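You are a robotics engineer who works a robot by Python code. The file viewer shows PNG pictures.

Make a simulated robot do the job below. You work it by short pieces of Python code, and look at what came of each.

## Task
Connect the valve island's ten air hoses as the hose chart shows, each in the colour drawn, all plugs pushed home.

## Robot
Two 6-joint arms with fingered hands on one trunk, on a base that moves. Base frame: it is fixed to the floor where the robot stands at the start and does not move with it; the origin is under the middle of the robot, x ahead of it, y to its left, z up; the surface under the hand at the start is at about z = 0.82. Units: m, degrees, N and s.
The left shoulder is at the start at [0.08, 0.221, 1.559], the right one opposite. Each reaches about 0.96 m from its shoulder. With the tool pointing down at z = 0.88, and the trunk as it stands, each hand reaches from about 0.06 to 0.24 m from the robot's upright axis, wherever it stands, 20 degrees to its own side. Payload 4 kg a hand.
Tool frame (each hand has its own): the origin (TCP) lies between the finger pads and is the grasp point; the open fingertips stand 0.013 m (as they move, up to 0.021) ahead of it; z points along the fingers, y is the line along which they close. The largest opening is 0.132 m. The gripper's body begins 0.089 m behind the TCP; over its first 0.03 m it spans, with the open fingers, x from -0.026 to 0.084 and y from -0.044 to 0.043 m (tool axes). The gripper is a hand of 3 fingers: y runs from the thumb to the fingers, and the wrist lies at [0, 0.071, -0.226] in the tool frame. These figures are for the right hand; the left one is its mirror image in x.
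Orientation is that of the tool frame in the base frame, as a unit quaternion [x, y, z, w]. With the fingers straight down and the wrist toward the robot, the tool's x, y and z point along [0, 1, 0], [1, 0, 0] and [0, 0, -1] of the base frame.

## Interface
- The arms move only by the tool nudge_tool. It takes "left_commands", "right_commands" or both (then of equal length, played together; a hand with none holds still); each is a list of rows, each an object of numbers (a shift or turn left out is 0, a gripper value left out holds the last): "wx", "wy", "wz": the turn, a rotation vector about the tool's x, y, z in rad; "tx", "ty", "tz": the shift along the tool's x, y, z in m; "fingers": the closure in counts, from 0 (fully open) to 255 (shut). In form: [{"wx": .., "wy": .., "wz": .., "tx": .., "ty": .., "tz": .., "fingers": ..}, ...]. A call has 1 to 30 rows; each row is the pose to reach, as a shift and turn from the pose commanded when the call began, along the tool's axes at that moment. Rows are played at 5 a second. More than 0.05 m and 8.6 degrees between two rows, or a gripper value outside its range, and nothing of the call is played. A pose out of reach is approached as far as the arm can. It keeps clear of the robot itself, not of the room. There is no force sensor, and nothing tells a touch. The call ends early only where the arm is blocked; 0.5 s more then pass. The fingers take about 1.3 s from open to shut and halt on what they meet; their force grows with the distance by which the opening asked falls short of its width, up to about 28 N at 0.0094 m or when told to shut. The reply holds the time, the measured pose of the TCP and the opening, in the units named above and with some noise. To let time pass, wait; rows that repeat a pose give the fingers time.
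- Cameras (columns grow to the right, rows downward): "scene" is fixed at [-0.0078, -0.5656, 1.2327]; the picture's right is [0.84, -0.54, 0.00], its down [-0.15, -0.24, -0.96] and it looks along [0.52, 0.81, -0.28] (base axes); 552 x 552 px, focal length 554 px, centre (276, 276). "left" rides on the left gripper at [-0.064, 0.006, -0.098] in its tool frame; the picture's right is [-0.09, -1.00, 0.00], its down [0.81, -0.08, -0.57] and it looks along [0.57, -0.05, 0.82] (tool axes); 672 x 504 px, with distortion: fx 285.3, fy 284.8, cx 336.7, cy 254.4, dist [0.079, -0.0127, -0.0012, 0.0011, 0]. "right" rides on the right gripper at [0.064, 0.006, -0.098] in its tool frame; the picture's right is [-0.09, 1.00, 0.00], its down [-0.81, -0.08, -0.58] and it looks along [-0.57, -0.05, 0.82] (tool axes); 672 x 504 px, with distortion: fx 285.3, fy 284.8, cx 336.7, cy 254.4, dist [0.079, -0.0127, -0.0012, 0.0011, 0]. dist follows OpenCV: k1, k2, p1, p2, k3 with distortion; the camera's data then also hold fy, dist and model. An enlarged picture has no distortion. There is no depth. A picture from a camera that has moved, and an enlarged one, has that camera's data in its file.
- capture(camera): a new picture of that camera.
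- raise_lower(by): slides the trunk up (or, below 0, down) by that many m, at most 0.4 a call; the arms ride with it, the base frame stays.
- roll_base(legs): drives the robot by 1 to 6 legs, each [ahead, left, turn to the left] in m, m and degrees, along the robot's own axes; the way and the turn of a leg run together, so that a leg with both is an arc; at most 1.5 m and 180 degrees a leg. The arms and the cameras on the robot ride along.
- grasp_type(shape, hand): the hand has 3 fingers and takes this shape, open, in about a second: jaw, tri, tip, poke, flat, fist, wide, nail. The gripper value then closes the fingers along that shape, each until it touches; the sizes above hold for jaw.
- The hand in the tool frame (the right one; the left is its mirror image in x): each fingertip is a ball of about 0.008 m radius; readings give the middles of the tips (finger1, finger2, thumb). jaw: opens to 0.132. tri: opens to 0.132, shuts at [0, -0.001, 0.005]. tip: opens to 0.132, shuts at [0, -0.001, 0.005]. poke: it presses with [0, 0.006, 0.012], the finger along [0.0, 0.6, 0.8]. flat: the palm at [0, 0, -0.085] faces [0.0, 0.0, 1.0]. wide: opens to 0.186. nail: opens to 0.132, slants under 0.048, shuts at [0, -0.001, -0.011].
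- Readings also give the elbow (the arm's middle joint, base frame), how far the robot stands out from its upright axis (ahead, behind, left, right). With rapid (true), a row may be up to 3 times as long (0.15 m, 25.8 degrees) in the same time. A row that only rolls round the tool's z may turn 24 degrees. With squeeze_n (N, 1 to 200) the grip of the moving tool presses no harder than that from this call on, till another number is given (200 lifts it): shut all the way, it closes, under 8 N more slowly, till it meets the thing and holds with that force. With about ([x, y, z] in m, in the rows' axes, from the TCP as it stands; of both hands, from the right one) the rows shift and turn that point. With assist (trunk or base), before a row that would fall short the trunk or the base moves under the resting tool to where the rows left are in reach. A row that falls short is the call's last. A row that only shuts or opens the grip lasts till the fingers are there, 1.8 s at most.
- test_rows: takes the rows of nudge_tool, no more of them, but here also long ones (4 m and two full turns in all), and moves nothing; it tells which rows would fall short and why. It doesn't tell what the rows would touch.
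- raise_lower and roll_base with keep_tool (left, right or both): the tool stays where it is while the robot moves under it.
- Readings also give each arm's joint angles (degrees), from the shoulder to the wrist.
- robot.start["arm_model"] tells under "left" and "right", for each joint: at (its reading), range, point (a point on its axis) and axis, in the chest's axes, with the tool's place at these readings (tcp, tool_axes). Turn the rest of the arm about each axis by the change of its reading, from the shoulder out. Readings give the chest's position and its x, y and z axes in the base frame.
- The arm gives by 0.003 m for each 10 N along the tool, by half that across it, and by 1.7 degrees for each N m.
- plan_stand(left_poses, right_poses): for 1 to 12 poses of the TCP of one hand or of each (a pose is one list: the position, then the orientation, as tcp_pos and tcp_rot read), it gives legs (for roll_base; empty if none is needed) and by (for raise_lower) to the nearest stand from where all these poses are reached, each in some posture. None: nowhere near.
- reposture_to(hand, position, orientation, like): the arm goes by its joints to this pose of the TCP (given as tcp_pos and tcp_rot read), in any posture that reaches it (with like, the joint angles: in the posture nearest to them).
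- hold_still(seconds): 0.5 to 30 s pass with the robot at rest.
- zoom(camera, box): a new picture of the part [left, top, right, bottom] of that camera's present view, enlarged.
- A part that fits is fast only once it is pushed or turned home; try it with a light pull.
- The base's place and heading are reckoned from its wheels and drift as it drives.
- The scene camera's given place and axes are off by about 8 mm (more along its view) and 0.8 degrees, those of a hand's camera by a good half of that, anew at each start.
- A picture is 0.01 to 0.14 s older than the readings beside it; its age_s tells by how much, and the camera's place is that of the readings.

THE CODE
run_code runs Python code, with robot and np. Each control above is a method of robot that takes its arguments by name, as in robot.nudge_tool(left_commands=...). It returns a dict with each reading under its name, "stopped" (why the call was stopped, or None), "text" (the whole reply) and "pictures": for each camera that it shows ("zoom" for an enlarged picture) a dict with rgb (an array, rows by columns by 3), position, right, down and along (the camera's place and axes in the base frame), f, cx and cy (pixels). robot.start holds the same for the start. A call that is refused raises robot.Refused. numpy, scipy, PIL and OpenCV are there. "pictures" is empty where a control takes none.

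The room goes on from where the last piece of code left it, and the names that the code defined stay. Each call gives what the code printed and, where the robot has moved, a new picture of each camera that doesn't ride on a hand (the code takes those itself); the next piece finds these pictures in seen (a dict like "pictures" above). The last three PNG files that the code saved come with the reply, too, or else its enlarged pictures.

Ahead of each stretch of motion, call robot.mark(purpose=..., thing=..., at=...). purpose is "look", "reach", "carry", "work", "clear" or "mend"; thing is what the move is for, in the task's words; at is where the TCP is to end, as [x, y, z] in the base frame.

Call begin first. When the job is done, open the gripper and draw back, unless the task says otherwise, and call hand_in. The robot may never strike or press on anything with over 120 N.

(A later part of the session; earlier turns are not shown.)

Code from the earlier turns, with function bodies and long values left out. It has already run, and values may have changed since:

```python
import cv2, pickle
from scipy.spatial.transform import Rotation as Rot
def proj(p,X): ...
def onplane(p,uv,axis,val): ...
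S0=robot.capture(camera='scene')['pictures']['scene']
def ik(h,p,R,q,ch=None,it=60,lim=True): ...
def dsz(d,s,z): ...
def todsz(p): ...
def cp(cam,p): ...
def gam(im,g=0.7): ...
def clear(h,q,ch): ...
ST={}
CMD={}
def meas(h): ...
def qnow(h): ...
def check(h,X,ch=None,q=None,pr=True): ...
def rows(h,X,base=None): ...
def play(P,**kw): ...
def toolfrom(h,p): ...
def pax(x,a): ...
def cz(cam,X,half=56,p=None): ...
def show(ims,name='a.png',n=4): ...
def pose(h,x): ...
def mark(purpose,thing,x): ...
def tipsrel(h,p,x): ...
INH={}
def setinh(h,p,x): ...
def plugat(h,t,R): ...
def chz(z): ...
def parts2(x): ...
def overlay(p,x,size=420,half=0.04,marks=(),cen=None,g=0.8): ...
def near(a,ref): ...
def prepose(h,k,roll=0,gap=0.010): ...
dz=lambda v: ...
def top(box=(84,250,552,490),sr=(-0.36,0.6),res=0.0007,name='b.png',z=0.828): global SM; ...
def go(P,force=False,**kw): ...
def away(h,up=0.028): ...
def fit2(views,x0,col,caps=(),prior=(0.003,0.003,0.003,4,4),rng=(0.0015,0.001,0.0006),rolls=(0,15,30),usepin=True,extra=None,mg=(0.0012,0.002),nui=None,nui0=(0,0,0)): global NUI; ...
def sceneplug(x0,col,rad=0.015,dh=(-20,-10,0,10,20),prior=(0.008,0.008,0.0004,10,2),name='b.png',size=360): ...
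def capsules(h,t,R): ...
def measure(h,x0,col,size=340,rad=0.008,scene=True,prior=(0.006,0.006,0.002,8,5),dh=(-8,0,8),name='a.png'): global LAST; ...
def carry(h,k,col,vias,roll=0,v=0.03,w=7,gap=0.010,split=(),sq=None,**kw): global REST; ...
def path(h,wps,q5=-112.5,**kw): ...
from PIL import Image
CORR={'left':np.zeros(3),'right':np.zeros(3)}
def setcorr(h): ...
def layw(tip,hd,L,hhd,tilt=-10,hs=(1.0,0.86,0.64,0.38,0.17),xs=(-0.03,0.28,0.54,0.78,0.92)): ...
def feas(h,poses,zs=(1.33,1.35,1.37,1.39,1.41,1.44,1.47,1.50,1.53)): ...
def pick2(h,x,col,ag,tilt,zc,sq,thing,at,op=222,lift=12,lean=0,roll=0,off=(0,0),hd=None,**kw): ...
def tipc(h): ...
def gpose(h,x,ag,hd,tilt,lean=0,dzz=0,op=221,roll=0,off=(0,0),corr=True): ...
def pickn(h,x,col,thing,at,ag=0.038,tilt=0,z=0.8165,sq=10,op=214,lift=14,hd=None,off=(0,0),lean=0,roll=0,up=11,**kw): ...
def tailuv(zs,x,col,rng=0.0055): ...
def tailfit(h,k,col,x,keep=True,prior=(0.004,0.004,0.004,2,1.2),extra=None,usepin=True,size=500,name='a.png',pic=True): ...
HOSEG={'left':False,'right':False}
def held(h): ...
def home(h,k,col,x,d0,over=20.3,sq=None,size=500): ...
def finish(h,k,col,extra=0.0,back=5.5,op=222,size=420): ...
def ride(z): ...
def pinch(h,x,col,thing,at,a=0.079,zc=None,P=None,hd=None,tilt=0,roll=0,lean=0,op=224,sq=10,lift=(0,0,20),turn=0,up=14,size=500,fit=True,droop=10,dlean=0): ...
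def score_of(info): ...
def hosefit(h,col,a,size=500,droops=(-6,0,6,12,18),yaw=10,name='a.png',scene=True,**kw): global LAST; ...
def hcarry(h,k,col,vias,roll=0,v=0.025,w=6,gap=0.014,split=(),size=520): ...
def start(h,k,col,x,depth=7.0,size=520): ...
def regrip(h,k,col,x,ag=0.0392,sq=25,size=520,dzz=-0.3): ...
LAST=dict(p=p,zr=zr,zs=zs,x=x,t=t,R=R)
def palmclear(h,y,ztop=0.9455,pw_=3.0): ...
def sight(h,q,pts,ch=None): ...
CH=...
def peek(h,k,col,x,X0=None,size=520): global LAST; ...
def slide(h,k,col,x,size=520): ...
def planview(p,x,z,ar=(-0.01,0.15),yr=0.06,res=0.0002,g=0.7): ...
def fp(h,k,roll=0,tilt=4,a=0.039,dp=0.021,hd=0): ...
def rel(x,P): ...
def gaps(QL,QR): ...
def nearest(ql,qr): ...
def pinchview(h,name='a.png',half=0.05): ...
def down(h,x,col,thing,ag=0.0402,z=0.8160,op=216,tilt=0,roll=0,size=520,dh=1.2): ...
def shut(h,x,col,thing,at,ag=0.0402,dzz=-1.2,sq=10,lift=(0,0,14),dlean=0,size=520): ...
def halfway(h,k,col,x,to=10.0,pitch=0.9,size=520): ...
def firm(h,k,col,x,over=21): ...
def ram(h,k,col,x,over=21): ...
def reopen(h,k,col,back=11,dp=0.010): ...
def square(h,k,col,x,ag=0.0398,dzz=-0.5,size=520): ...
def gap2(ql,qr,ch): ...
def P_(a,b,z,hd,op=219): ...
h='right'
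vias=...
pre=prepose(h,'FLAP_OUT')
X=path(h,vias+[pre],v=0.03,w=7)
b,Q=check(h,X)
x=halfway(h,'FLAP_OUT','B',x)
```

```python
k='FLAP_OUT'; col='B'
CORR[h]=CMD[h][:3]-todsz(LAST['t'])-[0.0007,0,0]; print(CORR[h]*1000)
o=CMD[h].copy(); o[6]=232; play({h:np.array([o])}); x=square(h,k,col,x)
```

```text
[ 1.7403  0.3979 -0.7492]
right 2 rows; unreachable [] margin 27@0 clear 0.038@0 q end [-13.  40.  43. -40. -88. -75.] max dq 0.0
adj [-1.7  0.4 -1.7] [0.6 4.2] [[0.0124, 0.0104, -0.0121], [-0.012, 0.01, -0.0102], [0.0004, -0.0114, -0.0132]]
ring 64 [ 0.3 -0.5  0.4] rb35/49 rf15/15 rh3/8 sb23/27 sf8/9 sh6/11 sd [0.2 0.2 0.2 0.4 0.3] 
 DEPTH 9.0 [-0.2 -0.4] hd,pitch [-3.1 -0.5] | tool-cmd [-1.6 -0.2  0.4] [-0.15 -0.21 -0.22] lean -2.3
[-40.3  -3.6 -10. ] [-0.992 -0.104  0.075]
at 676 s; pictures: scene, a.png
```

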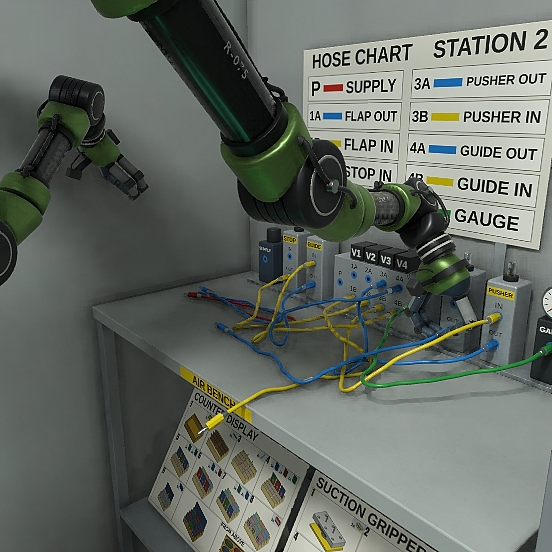

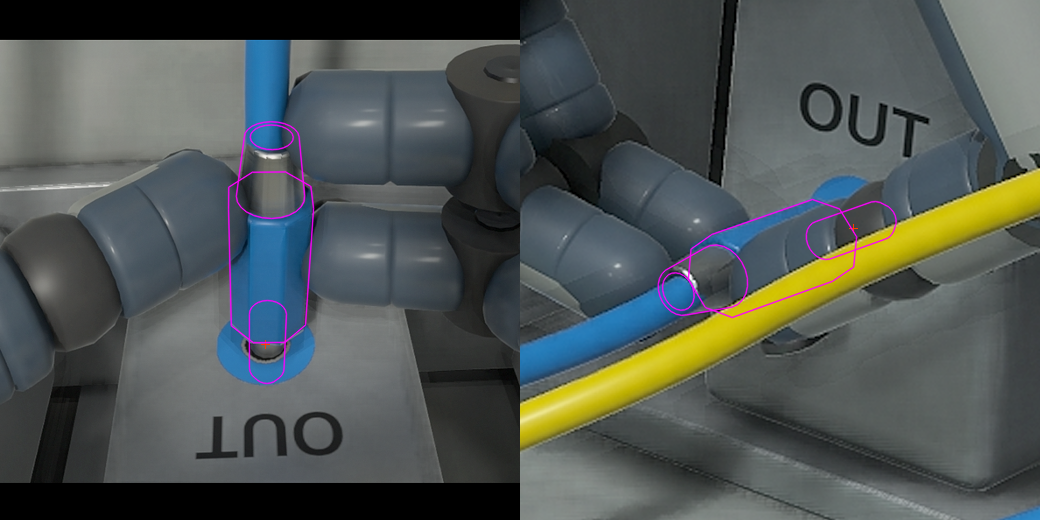

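```python
x=ram(h,k,col,x,over=20.5)
```

```text
right 6 rows; unreachable [] margin 29@0 clear 0.032@5 q end [-12.  42.  40. -40. -84. -77.] max dq 1.0
[[0.0117, 0.0107, -0.0107], [-0.012, 0.01, -0.0102], [-0.0001, -0.0109, -0.0141]]
ring 65 [-0.8 -1.7 -0.9] rb14/22 rf10/14 rh6/8 sb21/21 sf9/9 sh7/11 sd [0.2 0.3 0.3 0.5 0.5] 
 DEPTH 15.6 [ 0.2 -0.2] hd,pitch [-0.1  0.7] | tool-cmd [-6.5 -0.1  0.1] [-0.03 -0.29 -0.11] lean -1.1
at 678 s; pictures: scene, a.png
```

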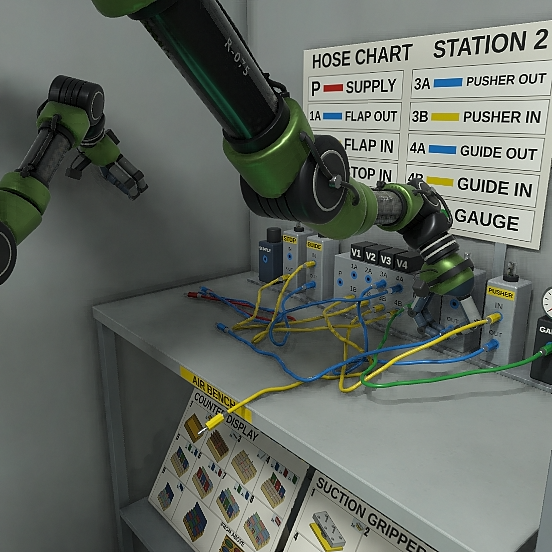

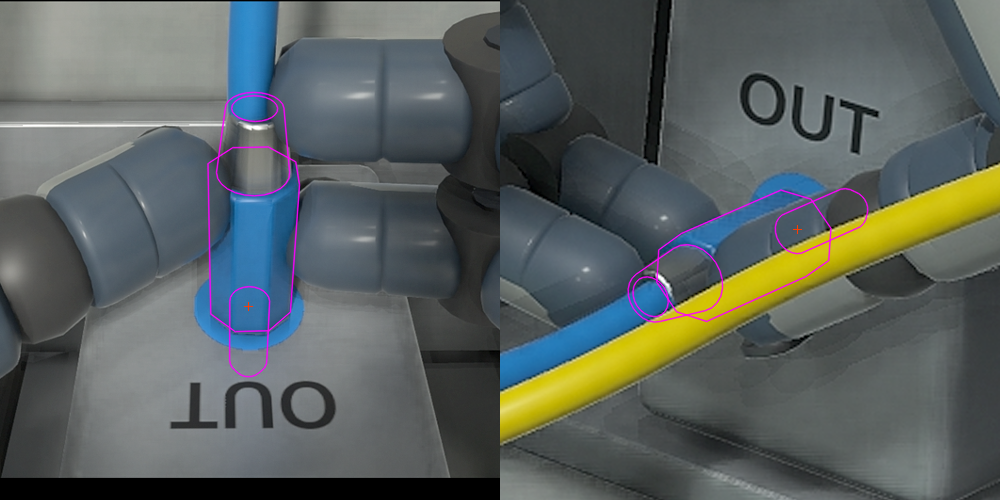

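```python
x=finish(h,k,col,extra=0.6,back=7.6); top(name='b.png')
```

```text
ring 64 [-0.7 -0.2 -0.8] rb14/24 rf13/14 rh5/8 sb16/21 sf9/9 sh7/11 sd [0.2 0.4 0.3 0.5 0.5] 
 DEPTH 16.2 [ 0.1 -0.2] hd,pitch [-0.5 -0.3] | tool-cmd [1.  0.2 0.4] [-0.01 -0.13 -0.19] lean -3.3
after pull 16.2
ring 66 [-0.8  0.  -0.9] rb23/51 rf22/22 rh4/10 sb20/29 sf15/25 sh10/11 sd [0.2 0.3 0.3 0.4 0.5] 
 DEPTH 16.0 [-0.1 -0.1] hd,pitch [-1.3 -0.2] | tool-cmd [-2.4  0.5  1.1] [ 0.07 -0.18 -0.14] lean -2.5
at 680 s; pictures: scene, a.png, b.png
```

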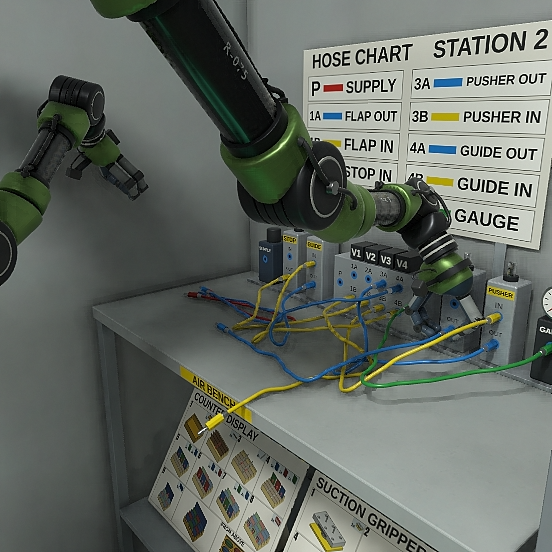

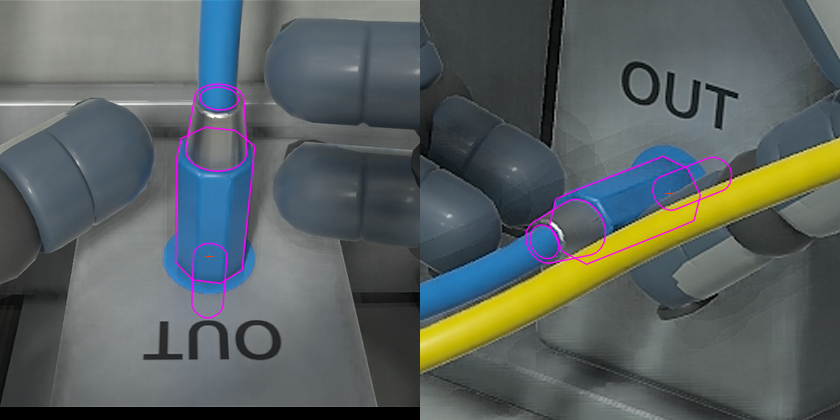

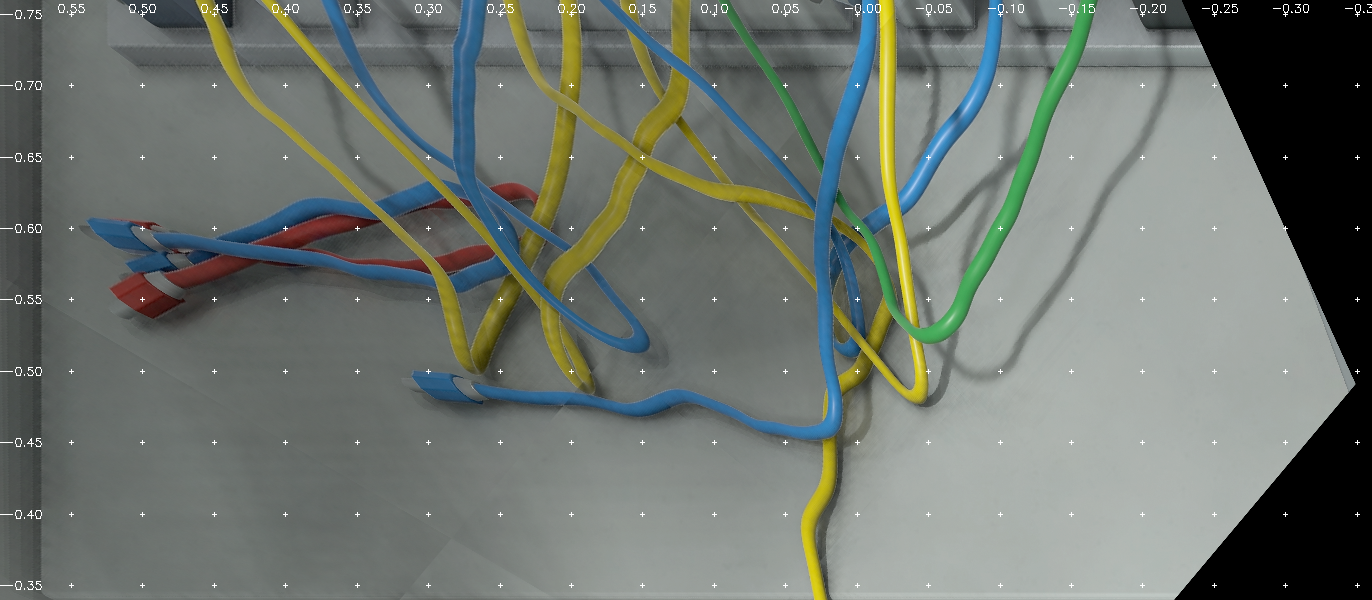

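```python
zs=cp('scene',robot.zoom(camera='scene',box=[185,345,325,485])['pictures']['zoom']); print(zs['rgb'].shape)
Image.fromarray(gam(zs['rgb'])).save('a.png')
z2=cp('scene',robot.zoom(camera='scene',box=[290,280,450,440])['pictures']['zoom']); Image.fromarray(gam(z2['rgb'])).resize((900,900),Image.BICUBIC).save('c.png')
```

```text
(552, 552, 3)
at 680 s; pictures: a.png, c.png
```

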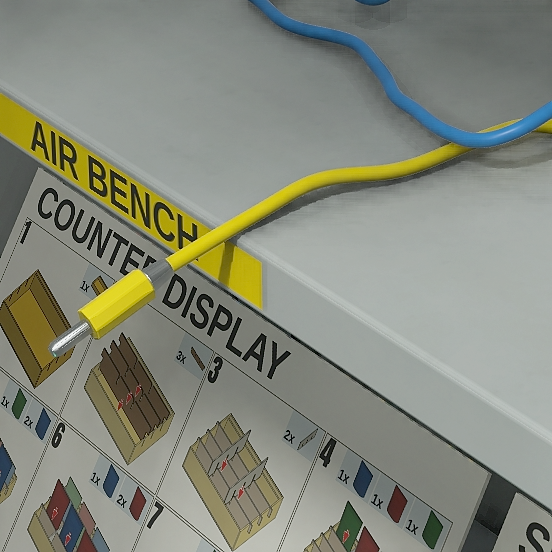

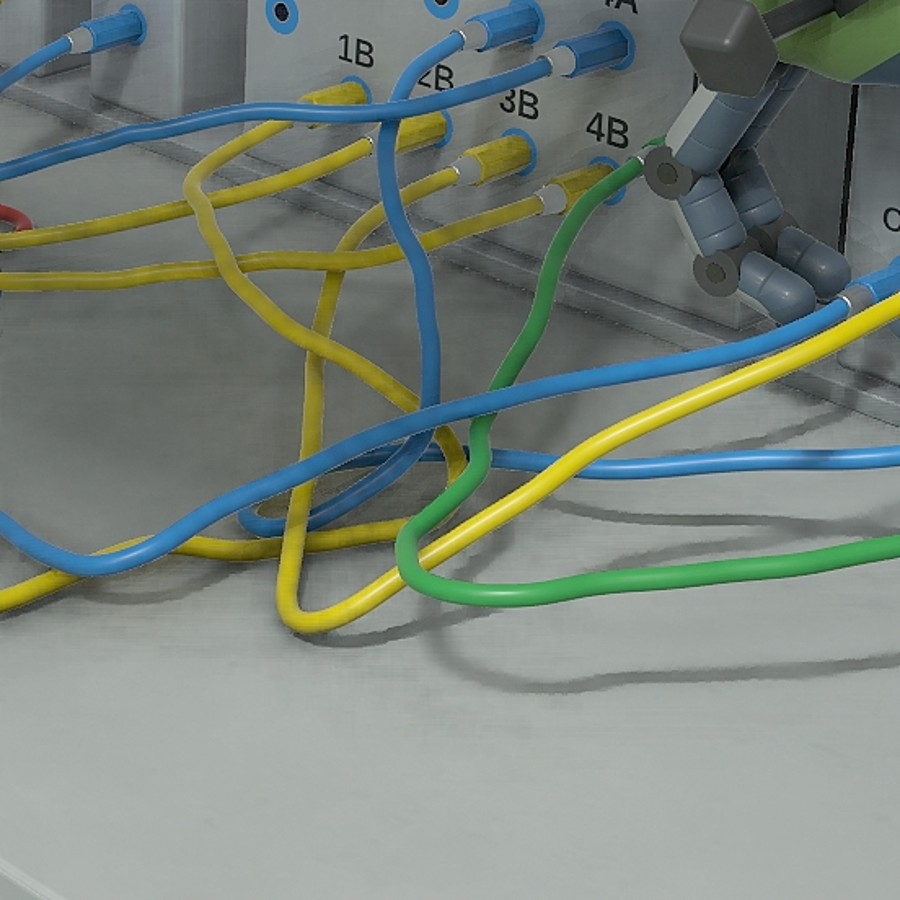

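```python
for uv in [(245,222),(300,186),(330,176),(400,170),(460,148)]: print(uv,todsz(onplane(zs,np.array(uv,float),2,0.8247)).round(4))
for zf in (0.822,0.819,0.816,0.813):
    F=todsz(onplane(zs,np.array([172,265.]),2,zf))
    for zt in (zf-0.004,zf-0.008,zf-0.012,zf-0.016):
        T=todsz(onplane(zs,np.array([50,353.]),2,zt)); v=T-F; print(zf,round(zt,3),F.round(3),T.round(3),'len %.1f hd %.0f pitch %.0f'%(np.linalg.norm(v)*1000,np.degrees(np.arctan2(v[1],v[0])),np.degrees(np.arcsin(v[2]/np.linalg.norm(v)))))
```

```text
(245, 222) [0.3551 0.0318 0.8247]
(300, 186) [0.388  0.0403 0.8247]
(330, 176) [0.4019 0.0391 0.8247]
(400, 170) [0.4259 0.0253 0.8247]
(460, 148) [0.4562 0.0237 0.8247]
0.822 0.818 [0.319 0.028 0.822] [0.258 0.013 0.818] len 63.0 hd -166 pitch -4
0.822 0.814 [0.319 0.028 0.822] [0.261 0.019 0.814] len 59.1 hd -171 pitch -8
0.822 0.81 [0.319 0.028 0.822] [0.265 0.024 0.81 ] len 56.0 hd -176 pitch -12
0.822 0.806 [0.319 0.028 0.822] [0.268 0.03  0.806] len 53.8 hd 178 pitch -17
0.819 0.815 [0.322 0.032 0.819] [0.26  0.017 0.815] len 63.5 hd -166 pitch -4
0.819 0.811 [0.322 0.032 0.819] [0.264 0.023 0.811] len 59.6 hd -171 pitch -8
0.819 0.807 [0.322 0.032 0.819] [0.267 0.028 0.807] len 56.5 hd -176 pitch -12
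0.819 0.803 [0.322 0.032 0.819] [0.27  0.034 0.803] len 54.2 hd 178 pitch -17
0.816 0.812 [0.325 0.036 0.816] [0.263 0.021 0.812] len 64.0 hd -166 pitch -4
0.816 0.808 [0.325 0.036 0.816] [0.266 0.027 0.808] len 60.1 hd -171 pitch -8
0.816 0.804 [0.325 0.036 0.816] [0.269 0.032 0.804] len 56.9 hd -176 pitch -12
0.816 0.8 [0.325 0.036 0.816] [0.273 0.038 0.8  ] len 54.7 hd 178 pitch -17
0.813 0.809 [0.328 0.041 0.813] [0.265 0.025 0.809] len 64.5 hd -166 pitch -4
0.813 0.805 [0.328 0.041 0.813] [0.269 0.031 0.805] len 60.6 hd -171 pitch -8
0.813 0.801 [0.328 0.041 0.813] [0.272 0.036 0.801] len 57.4 hd -176 pitch -12
0.813 0.797 [0.328 0.041 0.813] [0.275 0.042 0.797] len 55.1 hd 179 pitch -17
at 680 s; pictures: none, as the robot has not moved
```

```python
xy=sceneplug([0.268,0.028,0.806,-178,-16],'Y',rad=0.008,dh=(-5,0,5),prior=(0.01,0.01,0.008,10,10),name='b.png',size=520)
h='right'
for tl in (-16,-10):
    G=gpose(h,xy,0.040,near(xy[3],-180)+1.2,tl,op=208,corr=False); H=G+dz(40); print(G.round(3))
    for zt in (1.42,1.45,1.47,1.5):
        o=[]
        for y in (G,H):
            q,e=ik(h,*pose(h,y),[-10,0,100,-20,-90,100],chz(zt)); o.append('%s e%.4f c%.3f'%(q.round(0),e,clear(h,q,chz(zt))))
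        print(zt,o)
print(ST.keys()); print({k_:v for k_,v in ST.items() if 'stand' in k_ or 'extent' in k_ or 'out' in k_})
```

```text
[   0.2665    0.0257    0.809  -179.0714  -15.7332   24.2214] sp49/56 sb83/91 sd [2.4 4.  2.9 1.5 1.3]
[   0.308    0.025    0.808 -177.871  -16.       0.     208.       0.   ]
1.42 ['[-26. -32. 119.  35. -61.  97.] e0.0000 c0.086', '[-26. -33. 126.  34. -66. 101.] e0.0000 c0.125']
1.45 ['[-26. -31. 113.  37. -57.  94.] e0.0000 c0.086', '[-26. -32. 121.  35. -62.  98.] e0.0000 c0.125']
1.47 ['[-26. -30. 109.  38. -54.  92.] e0.0000 c0.086', '[-26. -32. 117.  36. -59.  96.] e0.0000 c0.125']
1.5 ['[-26. -29. 103.  41. -51.  88.] e0.0000 c0.086', '[-26. -31. 111.  38. -56.  93.] e0.0000 c0.125']
[   0.307    0.025    0.808 -177.871  -10.       0.     208.       0.   ]
1.42 ['[-23. -29. 118.  36. -68. 100.] e0.0000 c0.082', '[-23. -30. 125.  35. -74. 104.] e0.0000 c0.122']
1.45 ['[-23. -28. 113.  38. -65.  97.] e0.0000 c0.082', '[-23. -29. 120.  36. -70. 101.] e0.0000 c0.122']
1.47 ['[-23. -28. 109.  39. -62.  95.] e0.0000 c0.082', '[-23. -29. 116.  37. -67.  99.] e0.0000 c0.122']
1.5 ['[-23. -26. 103.  40. -59.  91.] e0.0000 c0.082', '[-23. -28. 111.  38. -63.  96.] e0.0000 c0.122']
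dict_keys(['stopped', 'clock', 'left_tcp_pos', 'left_tcp_rot', 'left_gripper_width', 'left_shape', 'left_fingertips', 'left_joint angles', 'left_elbow', 'right_tcp_pos', 'right_tcp_rot', 'right_gripper_width', 'right_shape', 'right_fingertips', 'right_joint angles', 'right_elbow', 'trunk travel left (down, up)', 'robot x, y, heading', 'stands out', 'chest position', 'chest axes', 'arm_model', "left joints allow a turn about the tool's z of", "right joints allow a turn about the tool's z of", 'left hand out of reach, approached as far as the arm can'])
{'stands out': [0.726, 0.29, 0.496, 0.306], "left joints allow a turn about the tool's z of": [50.0, -40.0], "right joints allow a turn about the tool's z of": [30.0, -80.0], 'left hand out of reach, approached as far as the arm can': 'row 1'}
at 680 s; pictures: b.png
```

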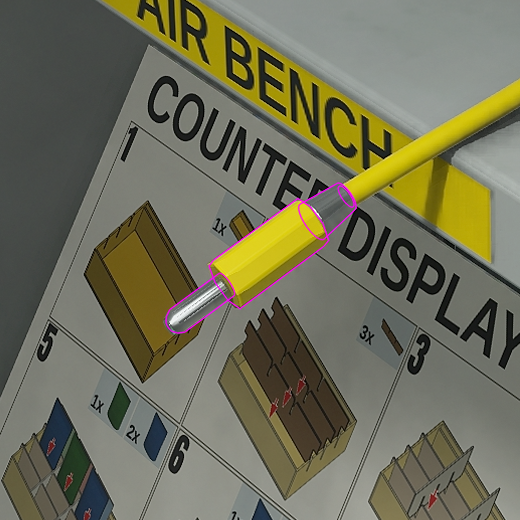

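```python
h='right'; y=away(h,0.028); y[0]-=0.006; y[6]=222; mark('clear','blue hose plug',y+dz(50))
go({h:np.array([CMD[h]+0.4*(y-CMD[h]),y])}); ride(1.47)
G=gpose(h,xy,0.040,near(xy[3],-180)+1.2,-12,op=208,corr=False); hov=G.copy(); hov[:3]-=todsz(pose(h,G)[1][:,2])*0.036
X=path(h,[[0.62,-0.055,0.96,-25,4,0,208,0],[0.48,-0.03,0.96,-90,0,0,208,0],[0.35,0.01,0.91,-155,-8,0,208,0],hov],v=0.04,w=8.2); b,Q=check(h,X); print(X[:,[0,1,2,3,4,7]].round(3)); print(gaps(qnow('left')[None],Q))
print(robot.test_rows(right_commands=rows(h,X[:30]))['text'][:600])
```

```text
right 2 rows; unreachable [] margin 24@1 clear 0.046@0 q end [-13.  34.  58. -40. -91. -82.] max dq 8.0
trunk 1.4705 [array([ 0.4, -3.2, -0.4]), array([0.5, 1.9, 0.5])]
right 27 rows; unreachable [] margin 2@6 clear 0.063@0 q end [-25. -31. 116.  37. -63.  98.] max dq 13.0
[[   0.688   -0.061    0.937    2.527    6.106    0.222]
 [   0.669   -0.059    0.946   -4.973    5.501    3.265]
 [   0.652   -0.058    0.953  -11.714    4.974    8.051]
 [   0.636   -0.057    0.958  -18.389    4.473   12.905]
 [   0.62    -0.055    0.96   -25.044    3.997   17.744]
 [   0.605   -0.053    0.96   -31.674    3.56    22.562]
 [   0.59    -0.051    0.96   -38.3      3.16    27.329]
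 [   0.575   -0.049    0.96   -45.113    2.775   31.755]
 [   0.559   -0.046    0.96   -52.454    2.376   35.107]
 [   0.542   -0.043    0.96   -60.08     1.962   37.645]
 [   0.526   -0.04     0.96   -67.92     1.517   39.232]
 [   0.509   -0.037    0.96   -75.869    1.028   39.814]
 [   0.493   -0.033    0.96   -83.813    0.48    39.461]
 [   0.477   -0.029    0.96   -91.663   -0.139   38.218]
 [   0.461   -0.025    0.959  -99.321   -0.838   36.037]
 [   0.446   -0.021    0.956 -106.71    -1.597   32.957]
 [   0.432   -0.017    0.952 -113.786   -2.394   29.077]
 [   0.419   -0.013    0.947 -120.558   -3.215   24.549]
 [   0.406   -0.008    0.942 -127.211   -4.068   19.726]
 [   0.393   -0.004    0.935 -133.896   -4.966   14.839]
 [   0.379    0.001    0.928 -140.627   -5.906    9.914]
 [   0.366    0.005    0.92  -147.413   -6.883    4.967]
 [   0.351    0.01     0.91  -154.65    -7.948    0.818]
 [   0.334    0.015    0.894 -162.564   -9.212    0.006]
 [   0.317    0.02     0.87  -170.421  -10.608    0.   ]
 [   0.305    0.023    0.852 -175.519  -11.557    0.   ]
 [   0.3      0.025    0.843 -177.871  -12.       0.   ]]
[0.3  0.29 0.28 0.27 0.26 0.26 0.25 0.25 0.25 0.26 0.26 0.26 0.27 0.27 0.27 0.28 0.28 0.28 0.28 0.28 0.28 0.28 0.28 0.27 0.26 0.25 0.25]
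right hand would fall short: row 26 (row 26: joint 5 at its end (1 is at the shoulder); short by 0.017 m and 294.0 degrees; another posture of the arm reaches the last pose; with assist the robot looks for a place from which the rows are in reach)
right fingertips at the last pose, as now bent (base frame): [[0.306, 0.053, 0.858], [0.282, 0.05, 0.853], [0.288, 0.085, 0.857]]
at 683 s; pictures: scene
```

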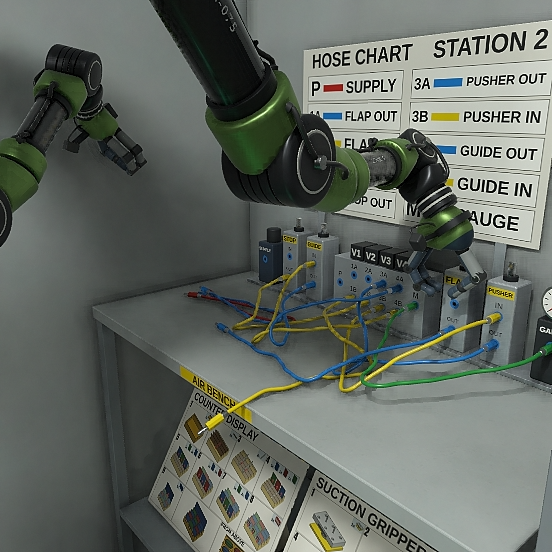

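```python
for vs in ([[0.61,-0.055,0.94,-15,4,0,208,0],[0.48,-0.03,0.905,-60,0,0,208,0],[0.37,0.0,0.875,-130,-6,0,208,0],hov],
           [[0.60,-0.055,0.94,-25,4,0,208,0],[0.47,-0.03,0.90,-85,0,0,208,0],[0.35,0.01,0.87,-150,-8,0,208,0],hov]):
    X=path(h,vs,v=0.04,w=8.2); b,Q=check(h,X); print(X[::2,[0,1,2,3,4,7]].round(3))
```

```text
right 26 rows; unreachable [] margin 2@5 clear 0.069@0 q end [-25. -31. 116.  37. -63.  98.] max dq 10.0
[[   0.681   -0.06     0.935    2.472    5.959    0.169]
 [   0.62    -0.056    0.94   -12.252    4.284    7.99 ]
 [   0.573   -0.05     0.936  -25.958    2.946   17.951]
 [   0.53    -0.042    0.923  -40.047    1.704   27.004]
 [   0.489   -0.032    0.908  -55.842    0.36    31.157]
 [   0.457   -0.024    0.899  -71.997   -1.013   31.337]
 [   0.431   -0.018    0.892  -87.799   -2.285   28.115]
 [   0.409   -0.012    0.887 -102.944   -3.516   22.304]
 [   0.389   -0.006    0.881 -117.169   -4.756   14.159]
 [   0.369    0.       0.875 -130.69    -6.072    4.495]
 [   0.346    0.008    0.866 -146.076   -7.799    0.002]
 [   0.322    0.016    0.855 -162.186   -9.842    0.   ]
 [   0.303    0.024    0.845 -175.459  -11.66     0.   ]]
right 26 rows; unreachable [] margin 2@6 clear 0.066@0 q end [-25. -31. 116.  37. -63.  98.] max dq 11.0
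[[   0.685   -0.061    0.934    2.454    6.105    0.038]
 [   0.636   -0.058    0.939  -12.533    4.928    6.53 ]
 [   0.597   -0.055    0.94   -26.161    3.917   16.432]
 [   0.563   -0.05     0.935  -39.978    3.011   25.832]
 [   0.53    -0.044    0.924  -55.363    2.084   31.461]
 [   0.497   -0.037    0.91   -71.597    1.038   32.375]
 [   0.465   -0.029    0.899  -87.598   -0.231   29.803]
 [   0.435   -0.02     0.892 -102.952   -1.823   24.437]
 [   0.409   -0.011    0.886 -117.323   -3.589   16.332]
 [   0.384   -0.002    0.88  -130.97    -5.409    6.511]
 [   0.357    0.008    0.873 -145.983   -7.459    0.032]
 [   0.328    0.017    0.86  -162.141   -9.687    0.   ]
 [   0.304    0.024    0.846 -175.452  -11.639    0.   ]]
at 683 s; pictures: none, as the robot has not moved
```

```python
X=path(h,[[0.61,-0.055,0.94,-15,4,0,208,0],[0.48,-0.03,0.905,-60,0,0,208,0],[0.37,0.0,0.875,-130,-6,0,208,0],hov],v=0.04,w=8.2)
mark('reach','yellow hose plug',G); check(h,X)
# one call up to a turn of 170 degrees, the rest in a second
R0=pose(h,CMD[h])[1]; ang=[np.degrees(np.linalg.norm(Rot.from_matrix(R0.T@pose(h,y)[1]).as_rotvec())) for y in X]; n=max(i for i in range(len(X)) if max(ang[:i+1])<172 and ang[i]>=ang[i-1]-3)+1; print(n,len(X))
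play({h:X[:n]}); play({h:X[n:]})
x=measure(h,xy,'Y',size=460,prior=(0.006,0.006,0.005,8,6)); setcorr(h)
```

```text
right 26 rows; unreachable [] margin 2@5 clear 0.069@0 q end [-25. -31. 116.  37. -63.  98.] max dq 10.0
23 26
rp24/24 rb67/77 rf19/20 rh3/10 sp24/55 sb3/60 sd [0.4 0.6 0.4 0.2 0.6] shift [-0.8  0.7  1. ] 
 plug [   0.2699    0.0355    0.8071 -182.6821  -19.2438   22.8506] centre z 0.8166
corr [ 1.4 -2.7 -1.7] meas-vis [ 1.3 -1.7 -0.6]
at 690 s; pictures: scene, a.png
```

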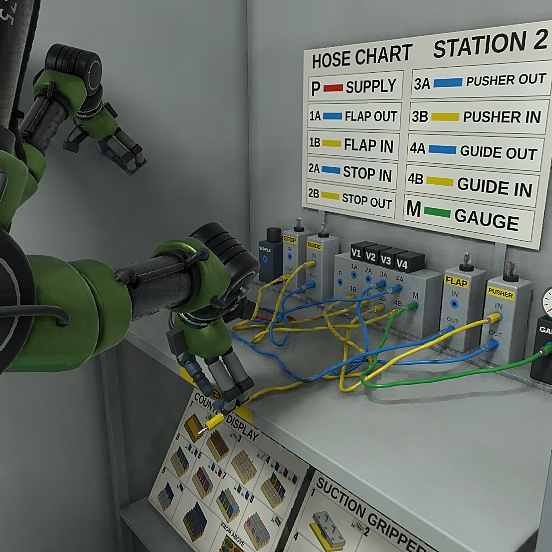

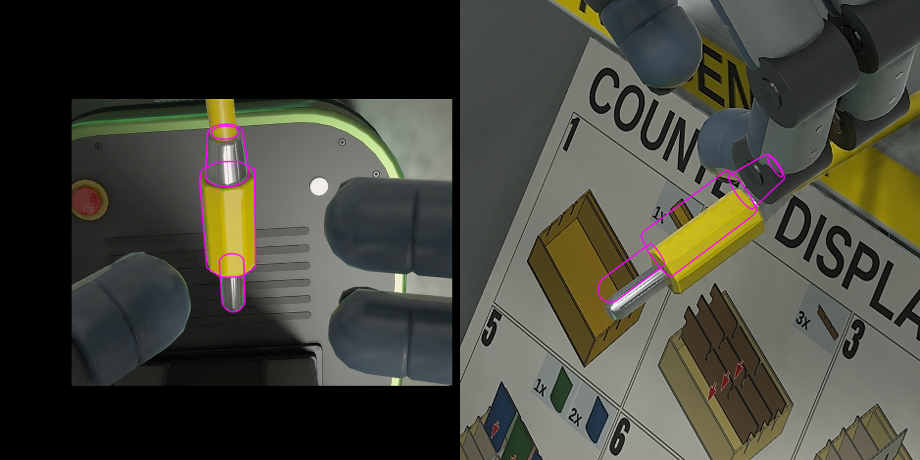

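```python
zr,zs=LAST['zr'],LAST['zs']
# ray of the plug centre in each view
cr=dsz(*pax(x,0.0288)); cs=dsz(*pax(xy,0.0288))
o1=zr['position']; v1=(cr-o1)/np.linalg.norm(cr-o1); o2=zs['position']; v2=(cs-o2)/np.linalg.norm(cs-o2)
A=np.c_[v1,-v2]; l=np.linalg.lstsq(A,o2-o1,rcond=None)[0]; P1=o1+l[0]*v1; P2=o2+l[1]*v2
print('hand ray',todsz(P1).round(4),'scene ray',todsz(P2).round(4),'miss mm',(todsz(P1-P2)*1000).round(1),'was',todsz(cr).round(4),'range',l,np.linalg.norm(cr-o1))
t,R=LAST['t'],LAST['R']; T=np.array(ST[h+'_fingertips']); zz=cz('scene',t+R@[0,0,0.005],half=40,p=S0); im=gam(zz['rgb']).copy(); im=cv2.resize(im,None,fx=2,fy=2,interpolation=cv2.INTER_CUBIC)
for f_ in T:
    Xf=t+R@f_; u=proj(zz,Xf)[0]*2; r=0.008*zz['f']/((Xf-zz['position'])@zz['along'])*2; cv2.circle(im,tuple(int(v) for v in u),int(r),(255,0,255),1,cv2.LINE_AA)
Image.fromarray(im).save('a.png')
```

```text
hand ray [0.296  0.0344 0.8131] scene ray [0.2982 0.0324 0.8123] miss mm [-2.2  2.   0.8] was [0.2971 0.0342 0.8166] range [0.1513 0.8118] 0.14764237898572025
at 690 s; pictures: a.png
```

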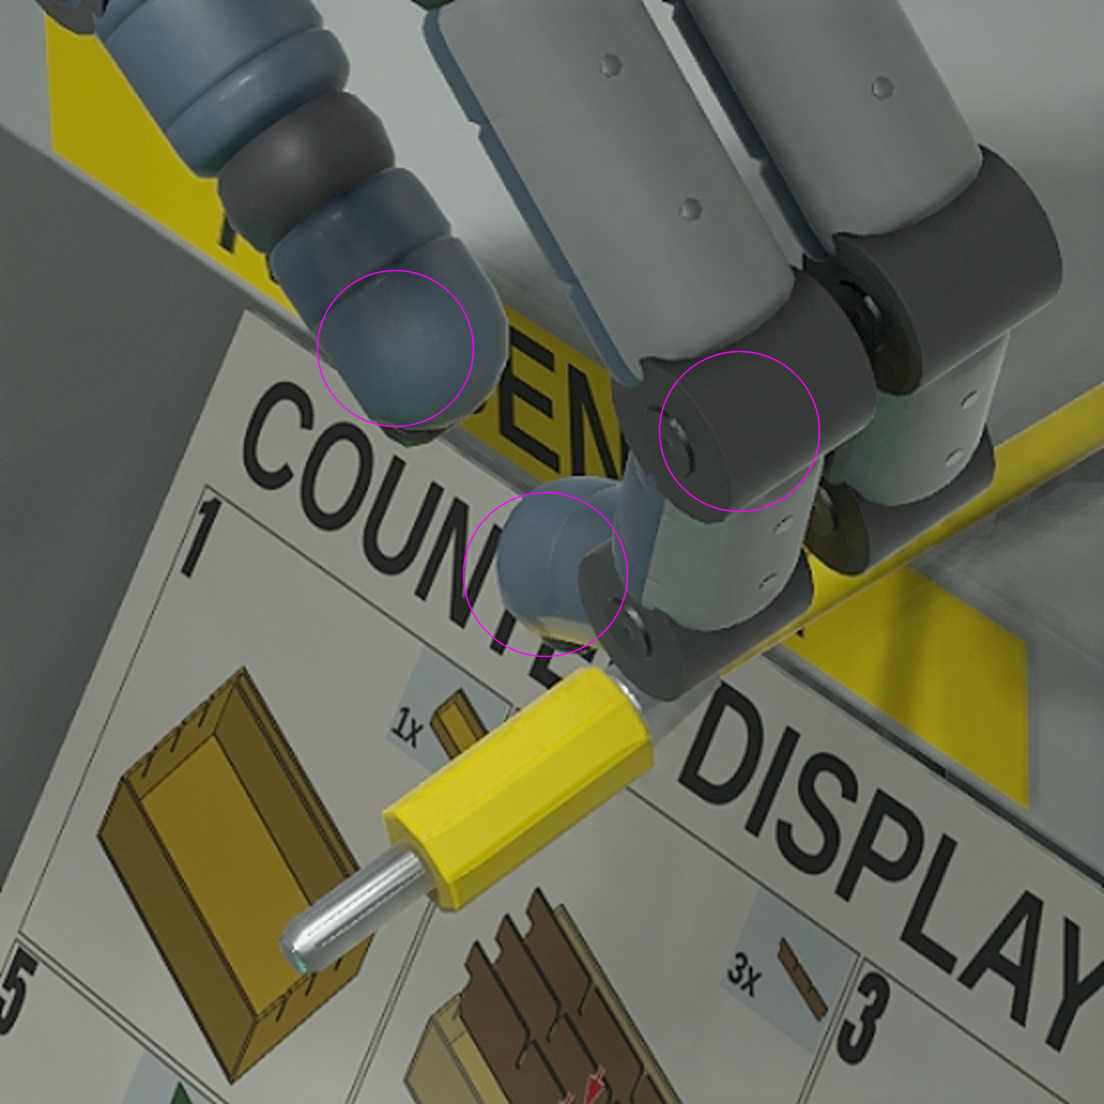

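```python
SOFF=-(0.0032*np.array(zz['right'])-0.0010*np.array(zz['down']))
zs2=dict(zs); zs2['position']=zs['position']+SOFF
o2=zs2['position']; l=np.linalg.lstsq(A,o2-o1,rcond=None)[0]; P1=o1+l[0]*v1; P2=o2+l[1]*v2; print('miss',(todsz(P1-P2)*1000).round(1),todsz(P1).round(4))
x1=np.array(x[:5]); x1[:3]+=todsz(P1-cr)
x,info=fit2([zr,zs2],x1,'Y',capsules(h,t,R),prior=(0.003,0.003,0.003,5,5),rng=(0.002,0.0012,0.0007),rolls=(22.5,)); print(x.round(4),info)
show([overlay(zr,x,460,0.055),overlay(zs2,x,460,0.055)],'b.png')
G=gpose(h,x,0.0400,near(x[3],-180)+1.2,x[4]+4,0,-0.5,op=214); print(G.round(4))
U=G.copy(); U[:3]-=todsz(pose(h,G)[1][:,2])*0.014; U[6]=208
X=path(h,[U,G],v=0.016,w=6,auto=False); X[:-1,6]=208; go({h:X}); HOSEG[h]=False
def inhand2(h,col,x0,size=520,soff=np.zeros(3),prior=(0.003,0.003,0.003,5,5)):
    p=robot.capture(camera=h)['pictures'][h]; t,R=toolfrom(h,p); x0=plugat(h,t,R) if x0 is None else np.array(x0[:5]); X=dsz(*pax(x0,0.027))
    zr=cz(h,X,half=80,p=p); zs=cz('scene',X,half=46,p=S0); zs['position']=zs['position']+soff; n0=0.5*(meas(h)[0]-t)
    x,info=fit2([zr,zs],x0,col,capsules(h,t+n0,R),prior=prior,rng=(0.002,0.0012,0.0007),rolls=(22.5,7,37),nui=0.0007,nui0=n0)
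    zr['position']=zr['position']+NUI; p=dict(p); p['position']=p['position']+NUI
    print(info,'shift',(todsz(NUI)*1000).round(1)); setinh(h,p,x); print('tips',tipsrel(h,p,x).round(1).tolist(),'roll',x[5].round(0))
    show([overlay(v,x,size,0.036) for v in (zr,zs)],'a.png')
    global LAST; LAST=dict(p=p,zr=zr,zs=zs,x=x,t=t+NUI,R=R); return x
x=inhand2(h,'Y',x,soff=SOFF)
```

```text
miss [-0.2  0.2  0.1] [0.2955 0.0345 0.8113]
[   0.2682    0.0356    0.8021 -182.2541  -18.2265   27.1896] rp23/25 rb57/77 rf20/20 rh7/9 sp53/56 sb64/80 sd [0.1 0.1 0.1 0.2 0.3]
[   0.3105    0.0301    0.8007 -181.0541  -14.2265    0.      214.        0.    ]
right 5 rows; unreachable [] margin 36@0 clear 0.077@4 q end [-28. -28. 107.  37. -52.  97.] max dq 5.0
rp7/21 rb63/72 rf22/22 rh10/10 sp55/56 sb48/52 sd [0.3 0.5 0.4 0.3 0.4] shift [-1.6  1.4  0.7]
in hand: tip [-39.   -2.6  -9.9] dir [-0.998 -0.014  0.064]
tips [[50.8, 19.9, -1.2], [27.4, 20.0, -0.6], [38.6, -17.6, -0.0]] roll 12.0
at 691 s; pictures: scene, b.png, a.png
```

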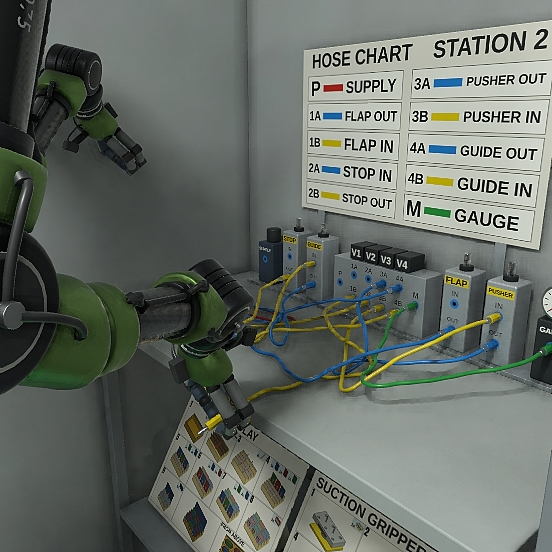

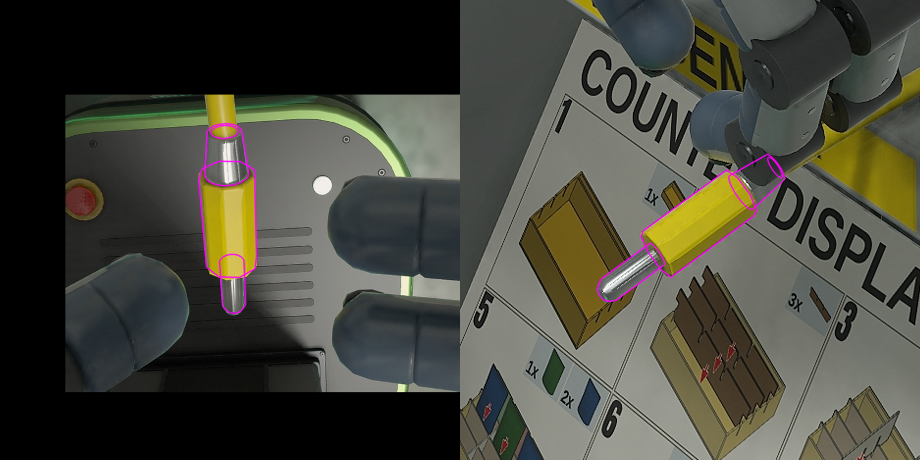

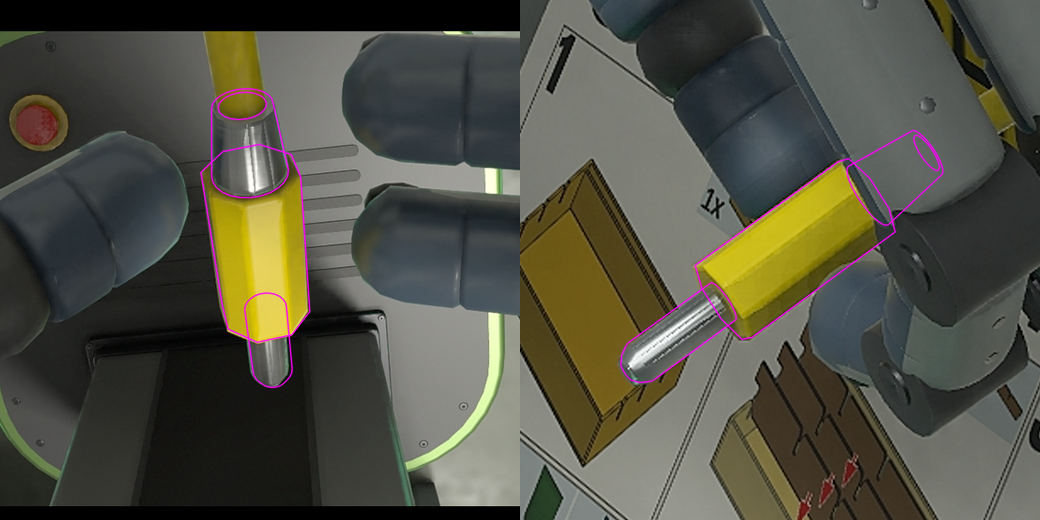

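```python
cen=todsz(LAST['t']+LAST['R']@tipc(h)); e=pax(x,0.0398)-cen; print((e*1000).round(1))
G=CMD[h].copy(); G[:2]+=e[:2]; G[2]+=0.0003; G2=G.copy(); G2[6]=255
go({h:np.array([G,G2])},squeeze_n=25); print(ST[h+'_fingertips']); assert held(h)
x=inhand2(h,'Y',x,soff=SOFF)
```

```text
[0.6 0.8 0.6]
right 2 rows; unreachable [] margin 38@0 clear 0.078@0 q end [-28. -28. 107.  37. -52.  98.] max dq 0.0
[[0.0115, 0.0113, -0.0118], [-0.0114, 0.0123, -0.0105], [-0.0002, -0.0104, -0.0128]]
rp21/21 rb17/51 rf7/13 rh7/10 sp51/56 sb37/48 sd [0.3 0.5 0.4 0.3 0.4] shift [-1.5  0.3 -0.3]
in hand: tip [-40.4  -0.6 -12.9] dir [-0.999 -0.034  0.017]
tips [[52.3, 10.1, -2.0], [29.4, 11.9, -3.0], [39.9, -11.1, -0.7]] roll 29.0
at 693 s; pictures: scene, a.png
```

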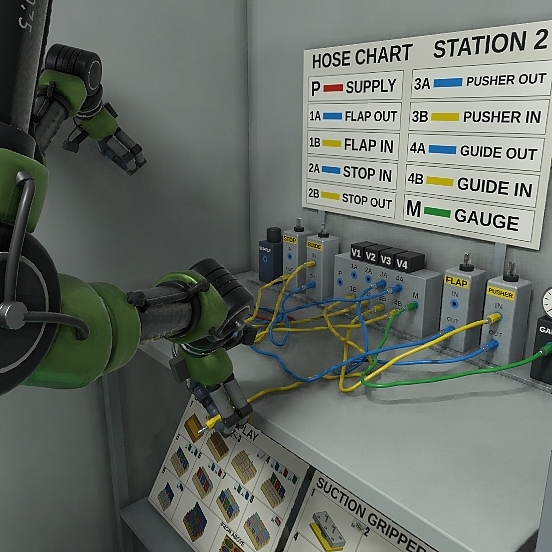

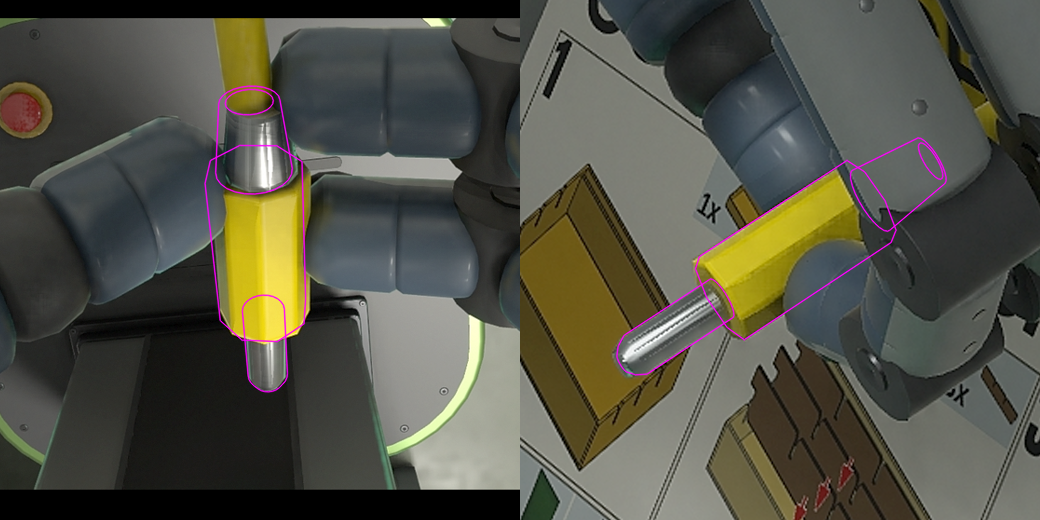

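```python
k='FLAP_IN'; col='Y'; pre=prepose(h,k); print(pre.round(3))
vias=[[0.312,0.02,0.845,-176,-5,0,255,0],[0.34,-0.06,0.885,-155,8,0,255,0],[0.405,-0.10,0.95,-122,16,0,255,0],[0.50,-0.11,0.99,-75,14,0,255,0],[0.59,-0.09,0.975,-32,10,0,255,0],[0.655,-0.066,0.932,-6,5,0,255,0]]
X=path(h,vias+[pre],v=0.028,w=7.5); b,Q=check(h,X)
hook=np.array([0.51,0,0.83])
for y,q in zip(X,Q):
    xp=plugat(h,*pose(h,y)); F=pax(xp,0.052); v=F-hook
    print(y[[0,1,2,3,4,7]].round(3),'plug hd %.0f pitch %.0f | len %.3f elev %.0f az %.0f'%(xp[3],xp[4],np.linalg.norm(v),np.degrees(np.arcsin(v[2]/np.linalg.norm(v))),np.degrees(np.arctan2(v[1],v[0]))),q.round(0))
```

```text
[  0.683  -0.061   0.901   1.958   1.366   0.    255.      0.   ]
right 32 rows; unreachable [] margin 2@22 clear 0.048@31 q end [-13.  38.  45. -39. -91. -77.] max dq 14.0
[   0.311    0.03     0.813 -180.145  -11.841    0.   ] plug hd -182 pitch -13 | len 0.193 elev -0 az 171 [-26. -28. 109.  37. -58.  98.]
[   0.312    0.023    0.839 -177.074   -6.382    0.   ] plug hd -179 pitch -7 | len 0.191 elev 7 az 173 [-21. -26. 113.  38. -72.  98.]
[   0.315    0.005    0.857 -171.962   -1.197    0.222] plug hd -174 pitch -2 | len 0.188 elev 13 az 178 [-14. -22. 114.  40. -86.  95.]
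[   0.322   -0.019    0.867 -166.516    2.505    3.038] plug hd -168 pitch -1 | len 0.184 elev 16 az -174 [ -9. -21. 114.  39. -96.  89.]
[   0.331   -0.043    0.876 -160.657    5.615    7.914] plug hd -163 pitch -3 | len 0.183 elev 19 az -167 [  -5.  -20.  116.   37. -102.   81.]
[   0.341   -0.062    0.887 -154.18     8.302   13.486] plug hd -156 pitch -5 | len 0.183 elev 23 az -160 [  -3.  -19.  118.   34. -106.   74.]
[   0.352   -0.073    0.9   -147.839   10.581   18.913] plug hd -150 pitch -7 | len 0.184 elev 27 az -156 [  -3.  -19.  120.   30. -109.   68.]
[   0.365   -0.082    0.914 -141.548   12.631   24.087] plug hd -144 pitch -8 | len 0.186 elev 32 az -152 [  -4.  -18.  122.   26. -111.   63.]
[   0.377   -0.09     0.927 -135.354   14.296   29.029] plug hd -138 pitch -8 | len 0.188 elev 36 az -148 [  -5.  -18.  124.   21. -112.   58.]
[   0.39    -0.096    0.939 -129.1     15.475   33.474] plug hd -133 pitch -8 | len 0.190 elev 41 az -144 [  -7.  -18.  126.   16. -112.   53.]
[   0.404   -0.1      0.949 -122.51    15.991   36.872] plug hd -127 pitch -7 | len 0.191 elev 44 az -140 [  -9.  -18.  126.   11. -112.   48.]
[   0.418   -0.102    0.958 -115.656   15.943   39.343] plug hd -121 pitch -5 | len 0.191 elev 47 az -136 [ -10.  -17.  127.    6. -112.   42.]
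[   0.432   -0.105    0.966 -108.643   15.763   41.27 ] plug hd -115 pitch -2 | len 0.191 elev 51 az -132 [ -12.  -16.  126.    1. -112.   36.]
[   0.446   -0.107    0.974 -101.502   15.482   42.657] plug hd -110 pitch 2 | len 0.192 elev 53 az -126 [ -13.  -15.  126.   -4. -112.   30.]
[  0.461  -0.108   0.981 -94.264  15.123  43.419] plug hd -104 pitch 6 | len 0.193 elev 56 az -120 [ -14.  -13.  125.  -10. -112.   24.]
[  0.475  -0.109   0.986 -86.984  14.713  43.463] plug hd -99 pitch 11 | len 0.194 elev 58 az -114 [ -15.  -12.  124.  -15. -112.   17.]
[  0.49   -0.11    0.989 -79.751  14.282  42.704] plug hd -93 pitch 15 | len 0.194 elev 59 az -106 [ -16.  -10.  122.  -19. -112.   10.]
[  0.505  -0.11    0.99  -72.665  13.858  41.136] plug hd -87 pitch 20 | len 0.192 elev 60 az -99 [ -16.   -8.  120.  -24. -112.    3.]
[  0.519  -0.109   0.989 -65.779  13.393  38.94 ] plug hd -80 pitch 24 | len 0.190 elev 60 az -91 [ -16.   -5.  117.  -28. -112.   -5.]
[  0.532  -0.106   0.988 -59.124  12.873  36.234] plug hd -73 pitch 26 | len 0.188 elev 60 az -83 [ -16.   -3.  114.  -31. -113.  -13.]
[  0.545  -0.103   0.985 -52.734  12.306  33.068] plug hd -65 pitch 28 | len 0.186 elev 60 az -76 [ -16.   -0.  111.  -34. -113.  -20.]
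[  0.558  -0.099   0.983 -46.637  11.704  29.483] plug hd -57 pitch 29 | len 0.185 elev 59 az -69 [ -16.    3.  108.  -36. -113.  -28.]
[  0.57   -0.096   0.98  -40.848  11.074  25.522] plug hd -49 pitch 28 | len 0.184 elev 58 az -61 [ -16.    6.  104.  -38. -113.  -36.]
[  0.582  -0.092   0.977 -35.329  10.42   21.283] plug hd -42 pitch 26 | len 0.184 elev 57 az -55 [ -15.    9.  100.  -40. -113.  -43.]
[  0.595  -0.089   0.973 -29.928   9.724  16.98 ] plug hd -35 pitch 23 | len 0.185 elev 55 az -49 [ -15.   13.   96.  -41. -112.  -51.]
[  0.607  -0.084   0.968 -24.516   8.935  12.803] plug hd -28 pitch 19 | len 0.185 elev 52 az -43 [ -14.   16.   91.  -41. -111.  -57.]
[  0.62   -0.079   0.96  -19.156   8.033   8.704] plug hd -22 pitch 15 | len 0.185 elev 49 az -37 [ -14.   20.   84.  -41. -110.  -63.]
[  0.633  -0.073   0.95  -13.923   7.006   4.613] plug hd -16 pitch 10 | len 0.184 elev 45 az -32 [ -14.   24.   77.  -41. -107.  -69.]
[ 0.648 -0.068  0.938 -8.523  5.719  0.99 ] plug hd -11 pitch 6 | len 0.185 elev 41 az -27 [ -14.   28.   68.  -40. -104.  -73.]
[ 0.666 -0.064  0.921 -2.493  3.673  0.006] plug hd -4 pitch 3 | len 0.188 elev 33 az -23 [-13.  33.  58. -40. -98. -76.]
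[ 0.678 -0.062  0.907  0.645  2.106  0.   ] plug hd -1 pitch 1 | len 0.190 elev 28 az -21 [-13.  36.  50. -39. -93. -77.]
[ 0.683 -0.061  0.901  1.958  1.366  0.   ] plug hd -0 pitch 0 | len 0.192 elev 26 az -21 [-13.  38.  45. -39. -91. -77.]
at 693 s; pictures: none, as the robot has not moved
```

```python
mark('carry','yellow hose',pre); XY=X.copy(); play({h:XY[:15]}); print(ST[h+'_fingertips']); assert held(h)
z2=cp('scene',robot.zoom(camera='scene',box=[270,220,470,420])['pictures']['zoom']); Image.fromarray(gam(z2['rgb'])).resize((900,900),Image.BICUBIC).save('c.png')
p=robot.capture(camera=h)['pictures'][h]; Image.fromarray(gam(p['rgb'])).save('a.png')
```

```text
[[0.0115, 0.0113, -0.0118], [-0.0114, 0.0123, -0.0105], [-0.0001, -0.0103, -0.015]]
at 696 s; pictures: scene, c.png, a.png
```

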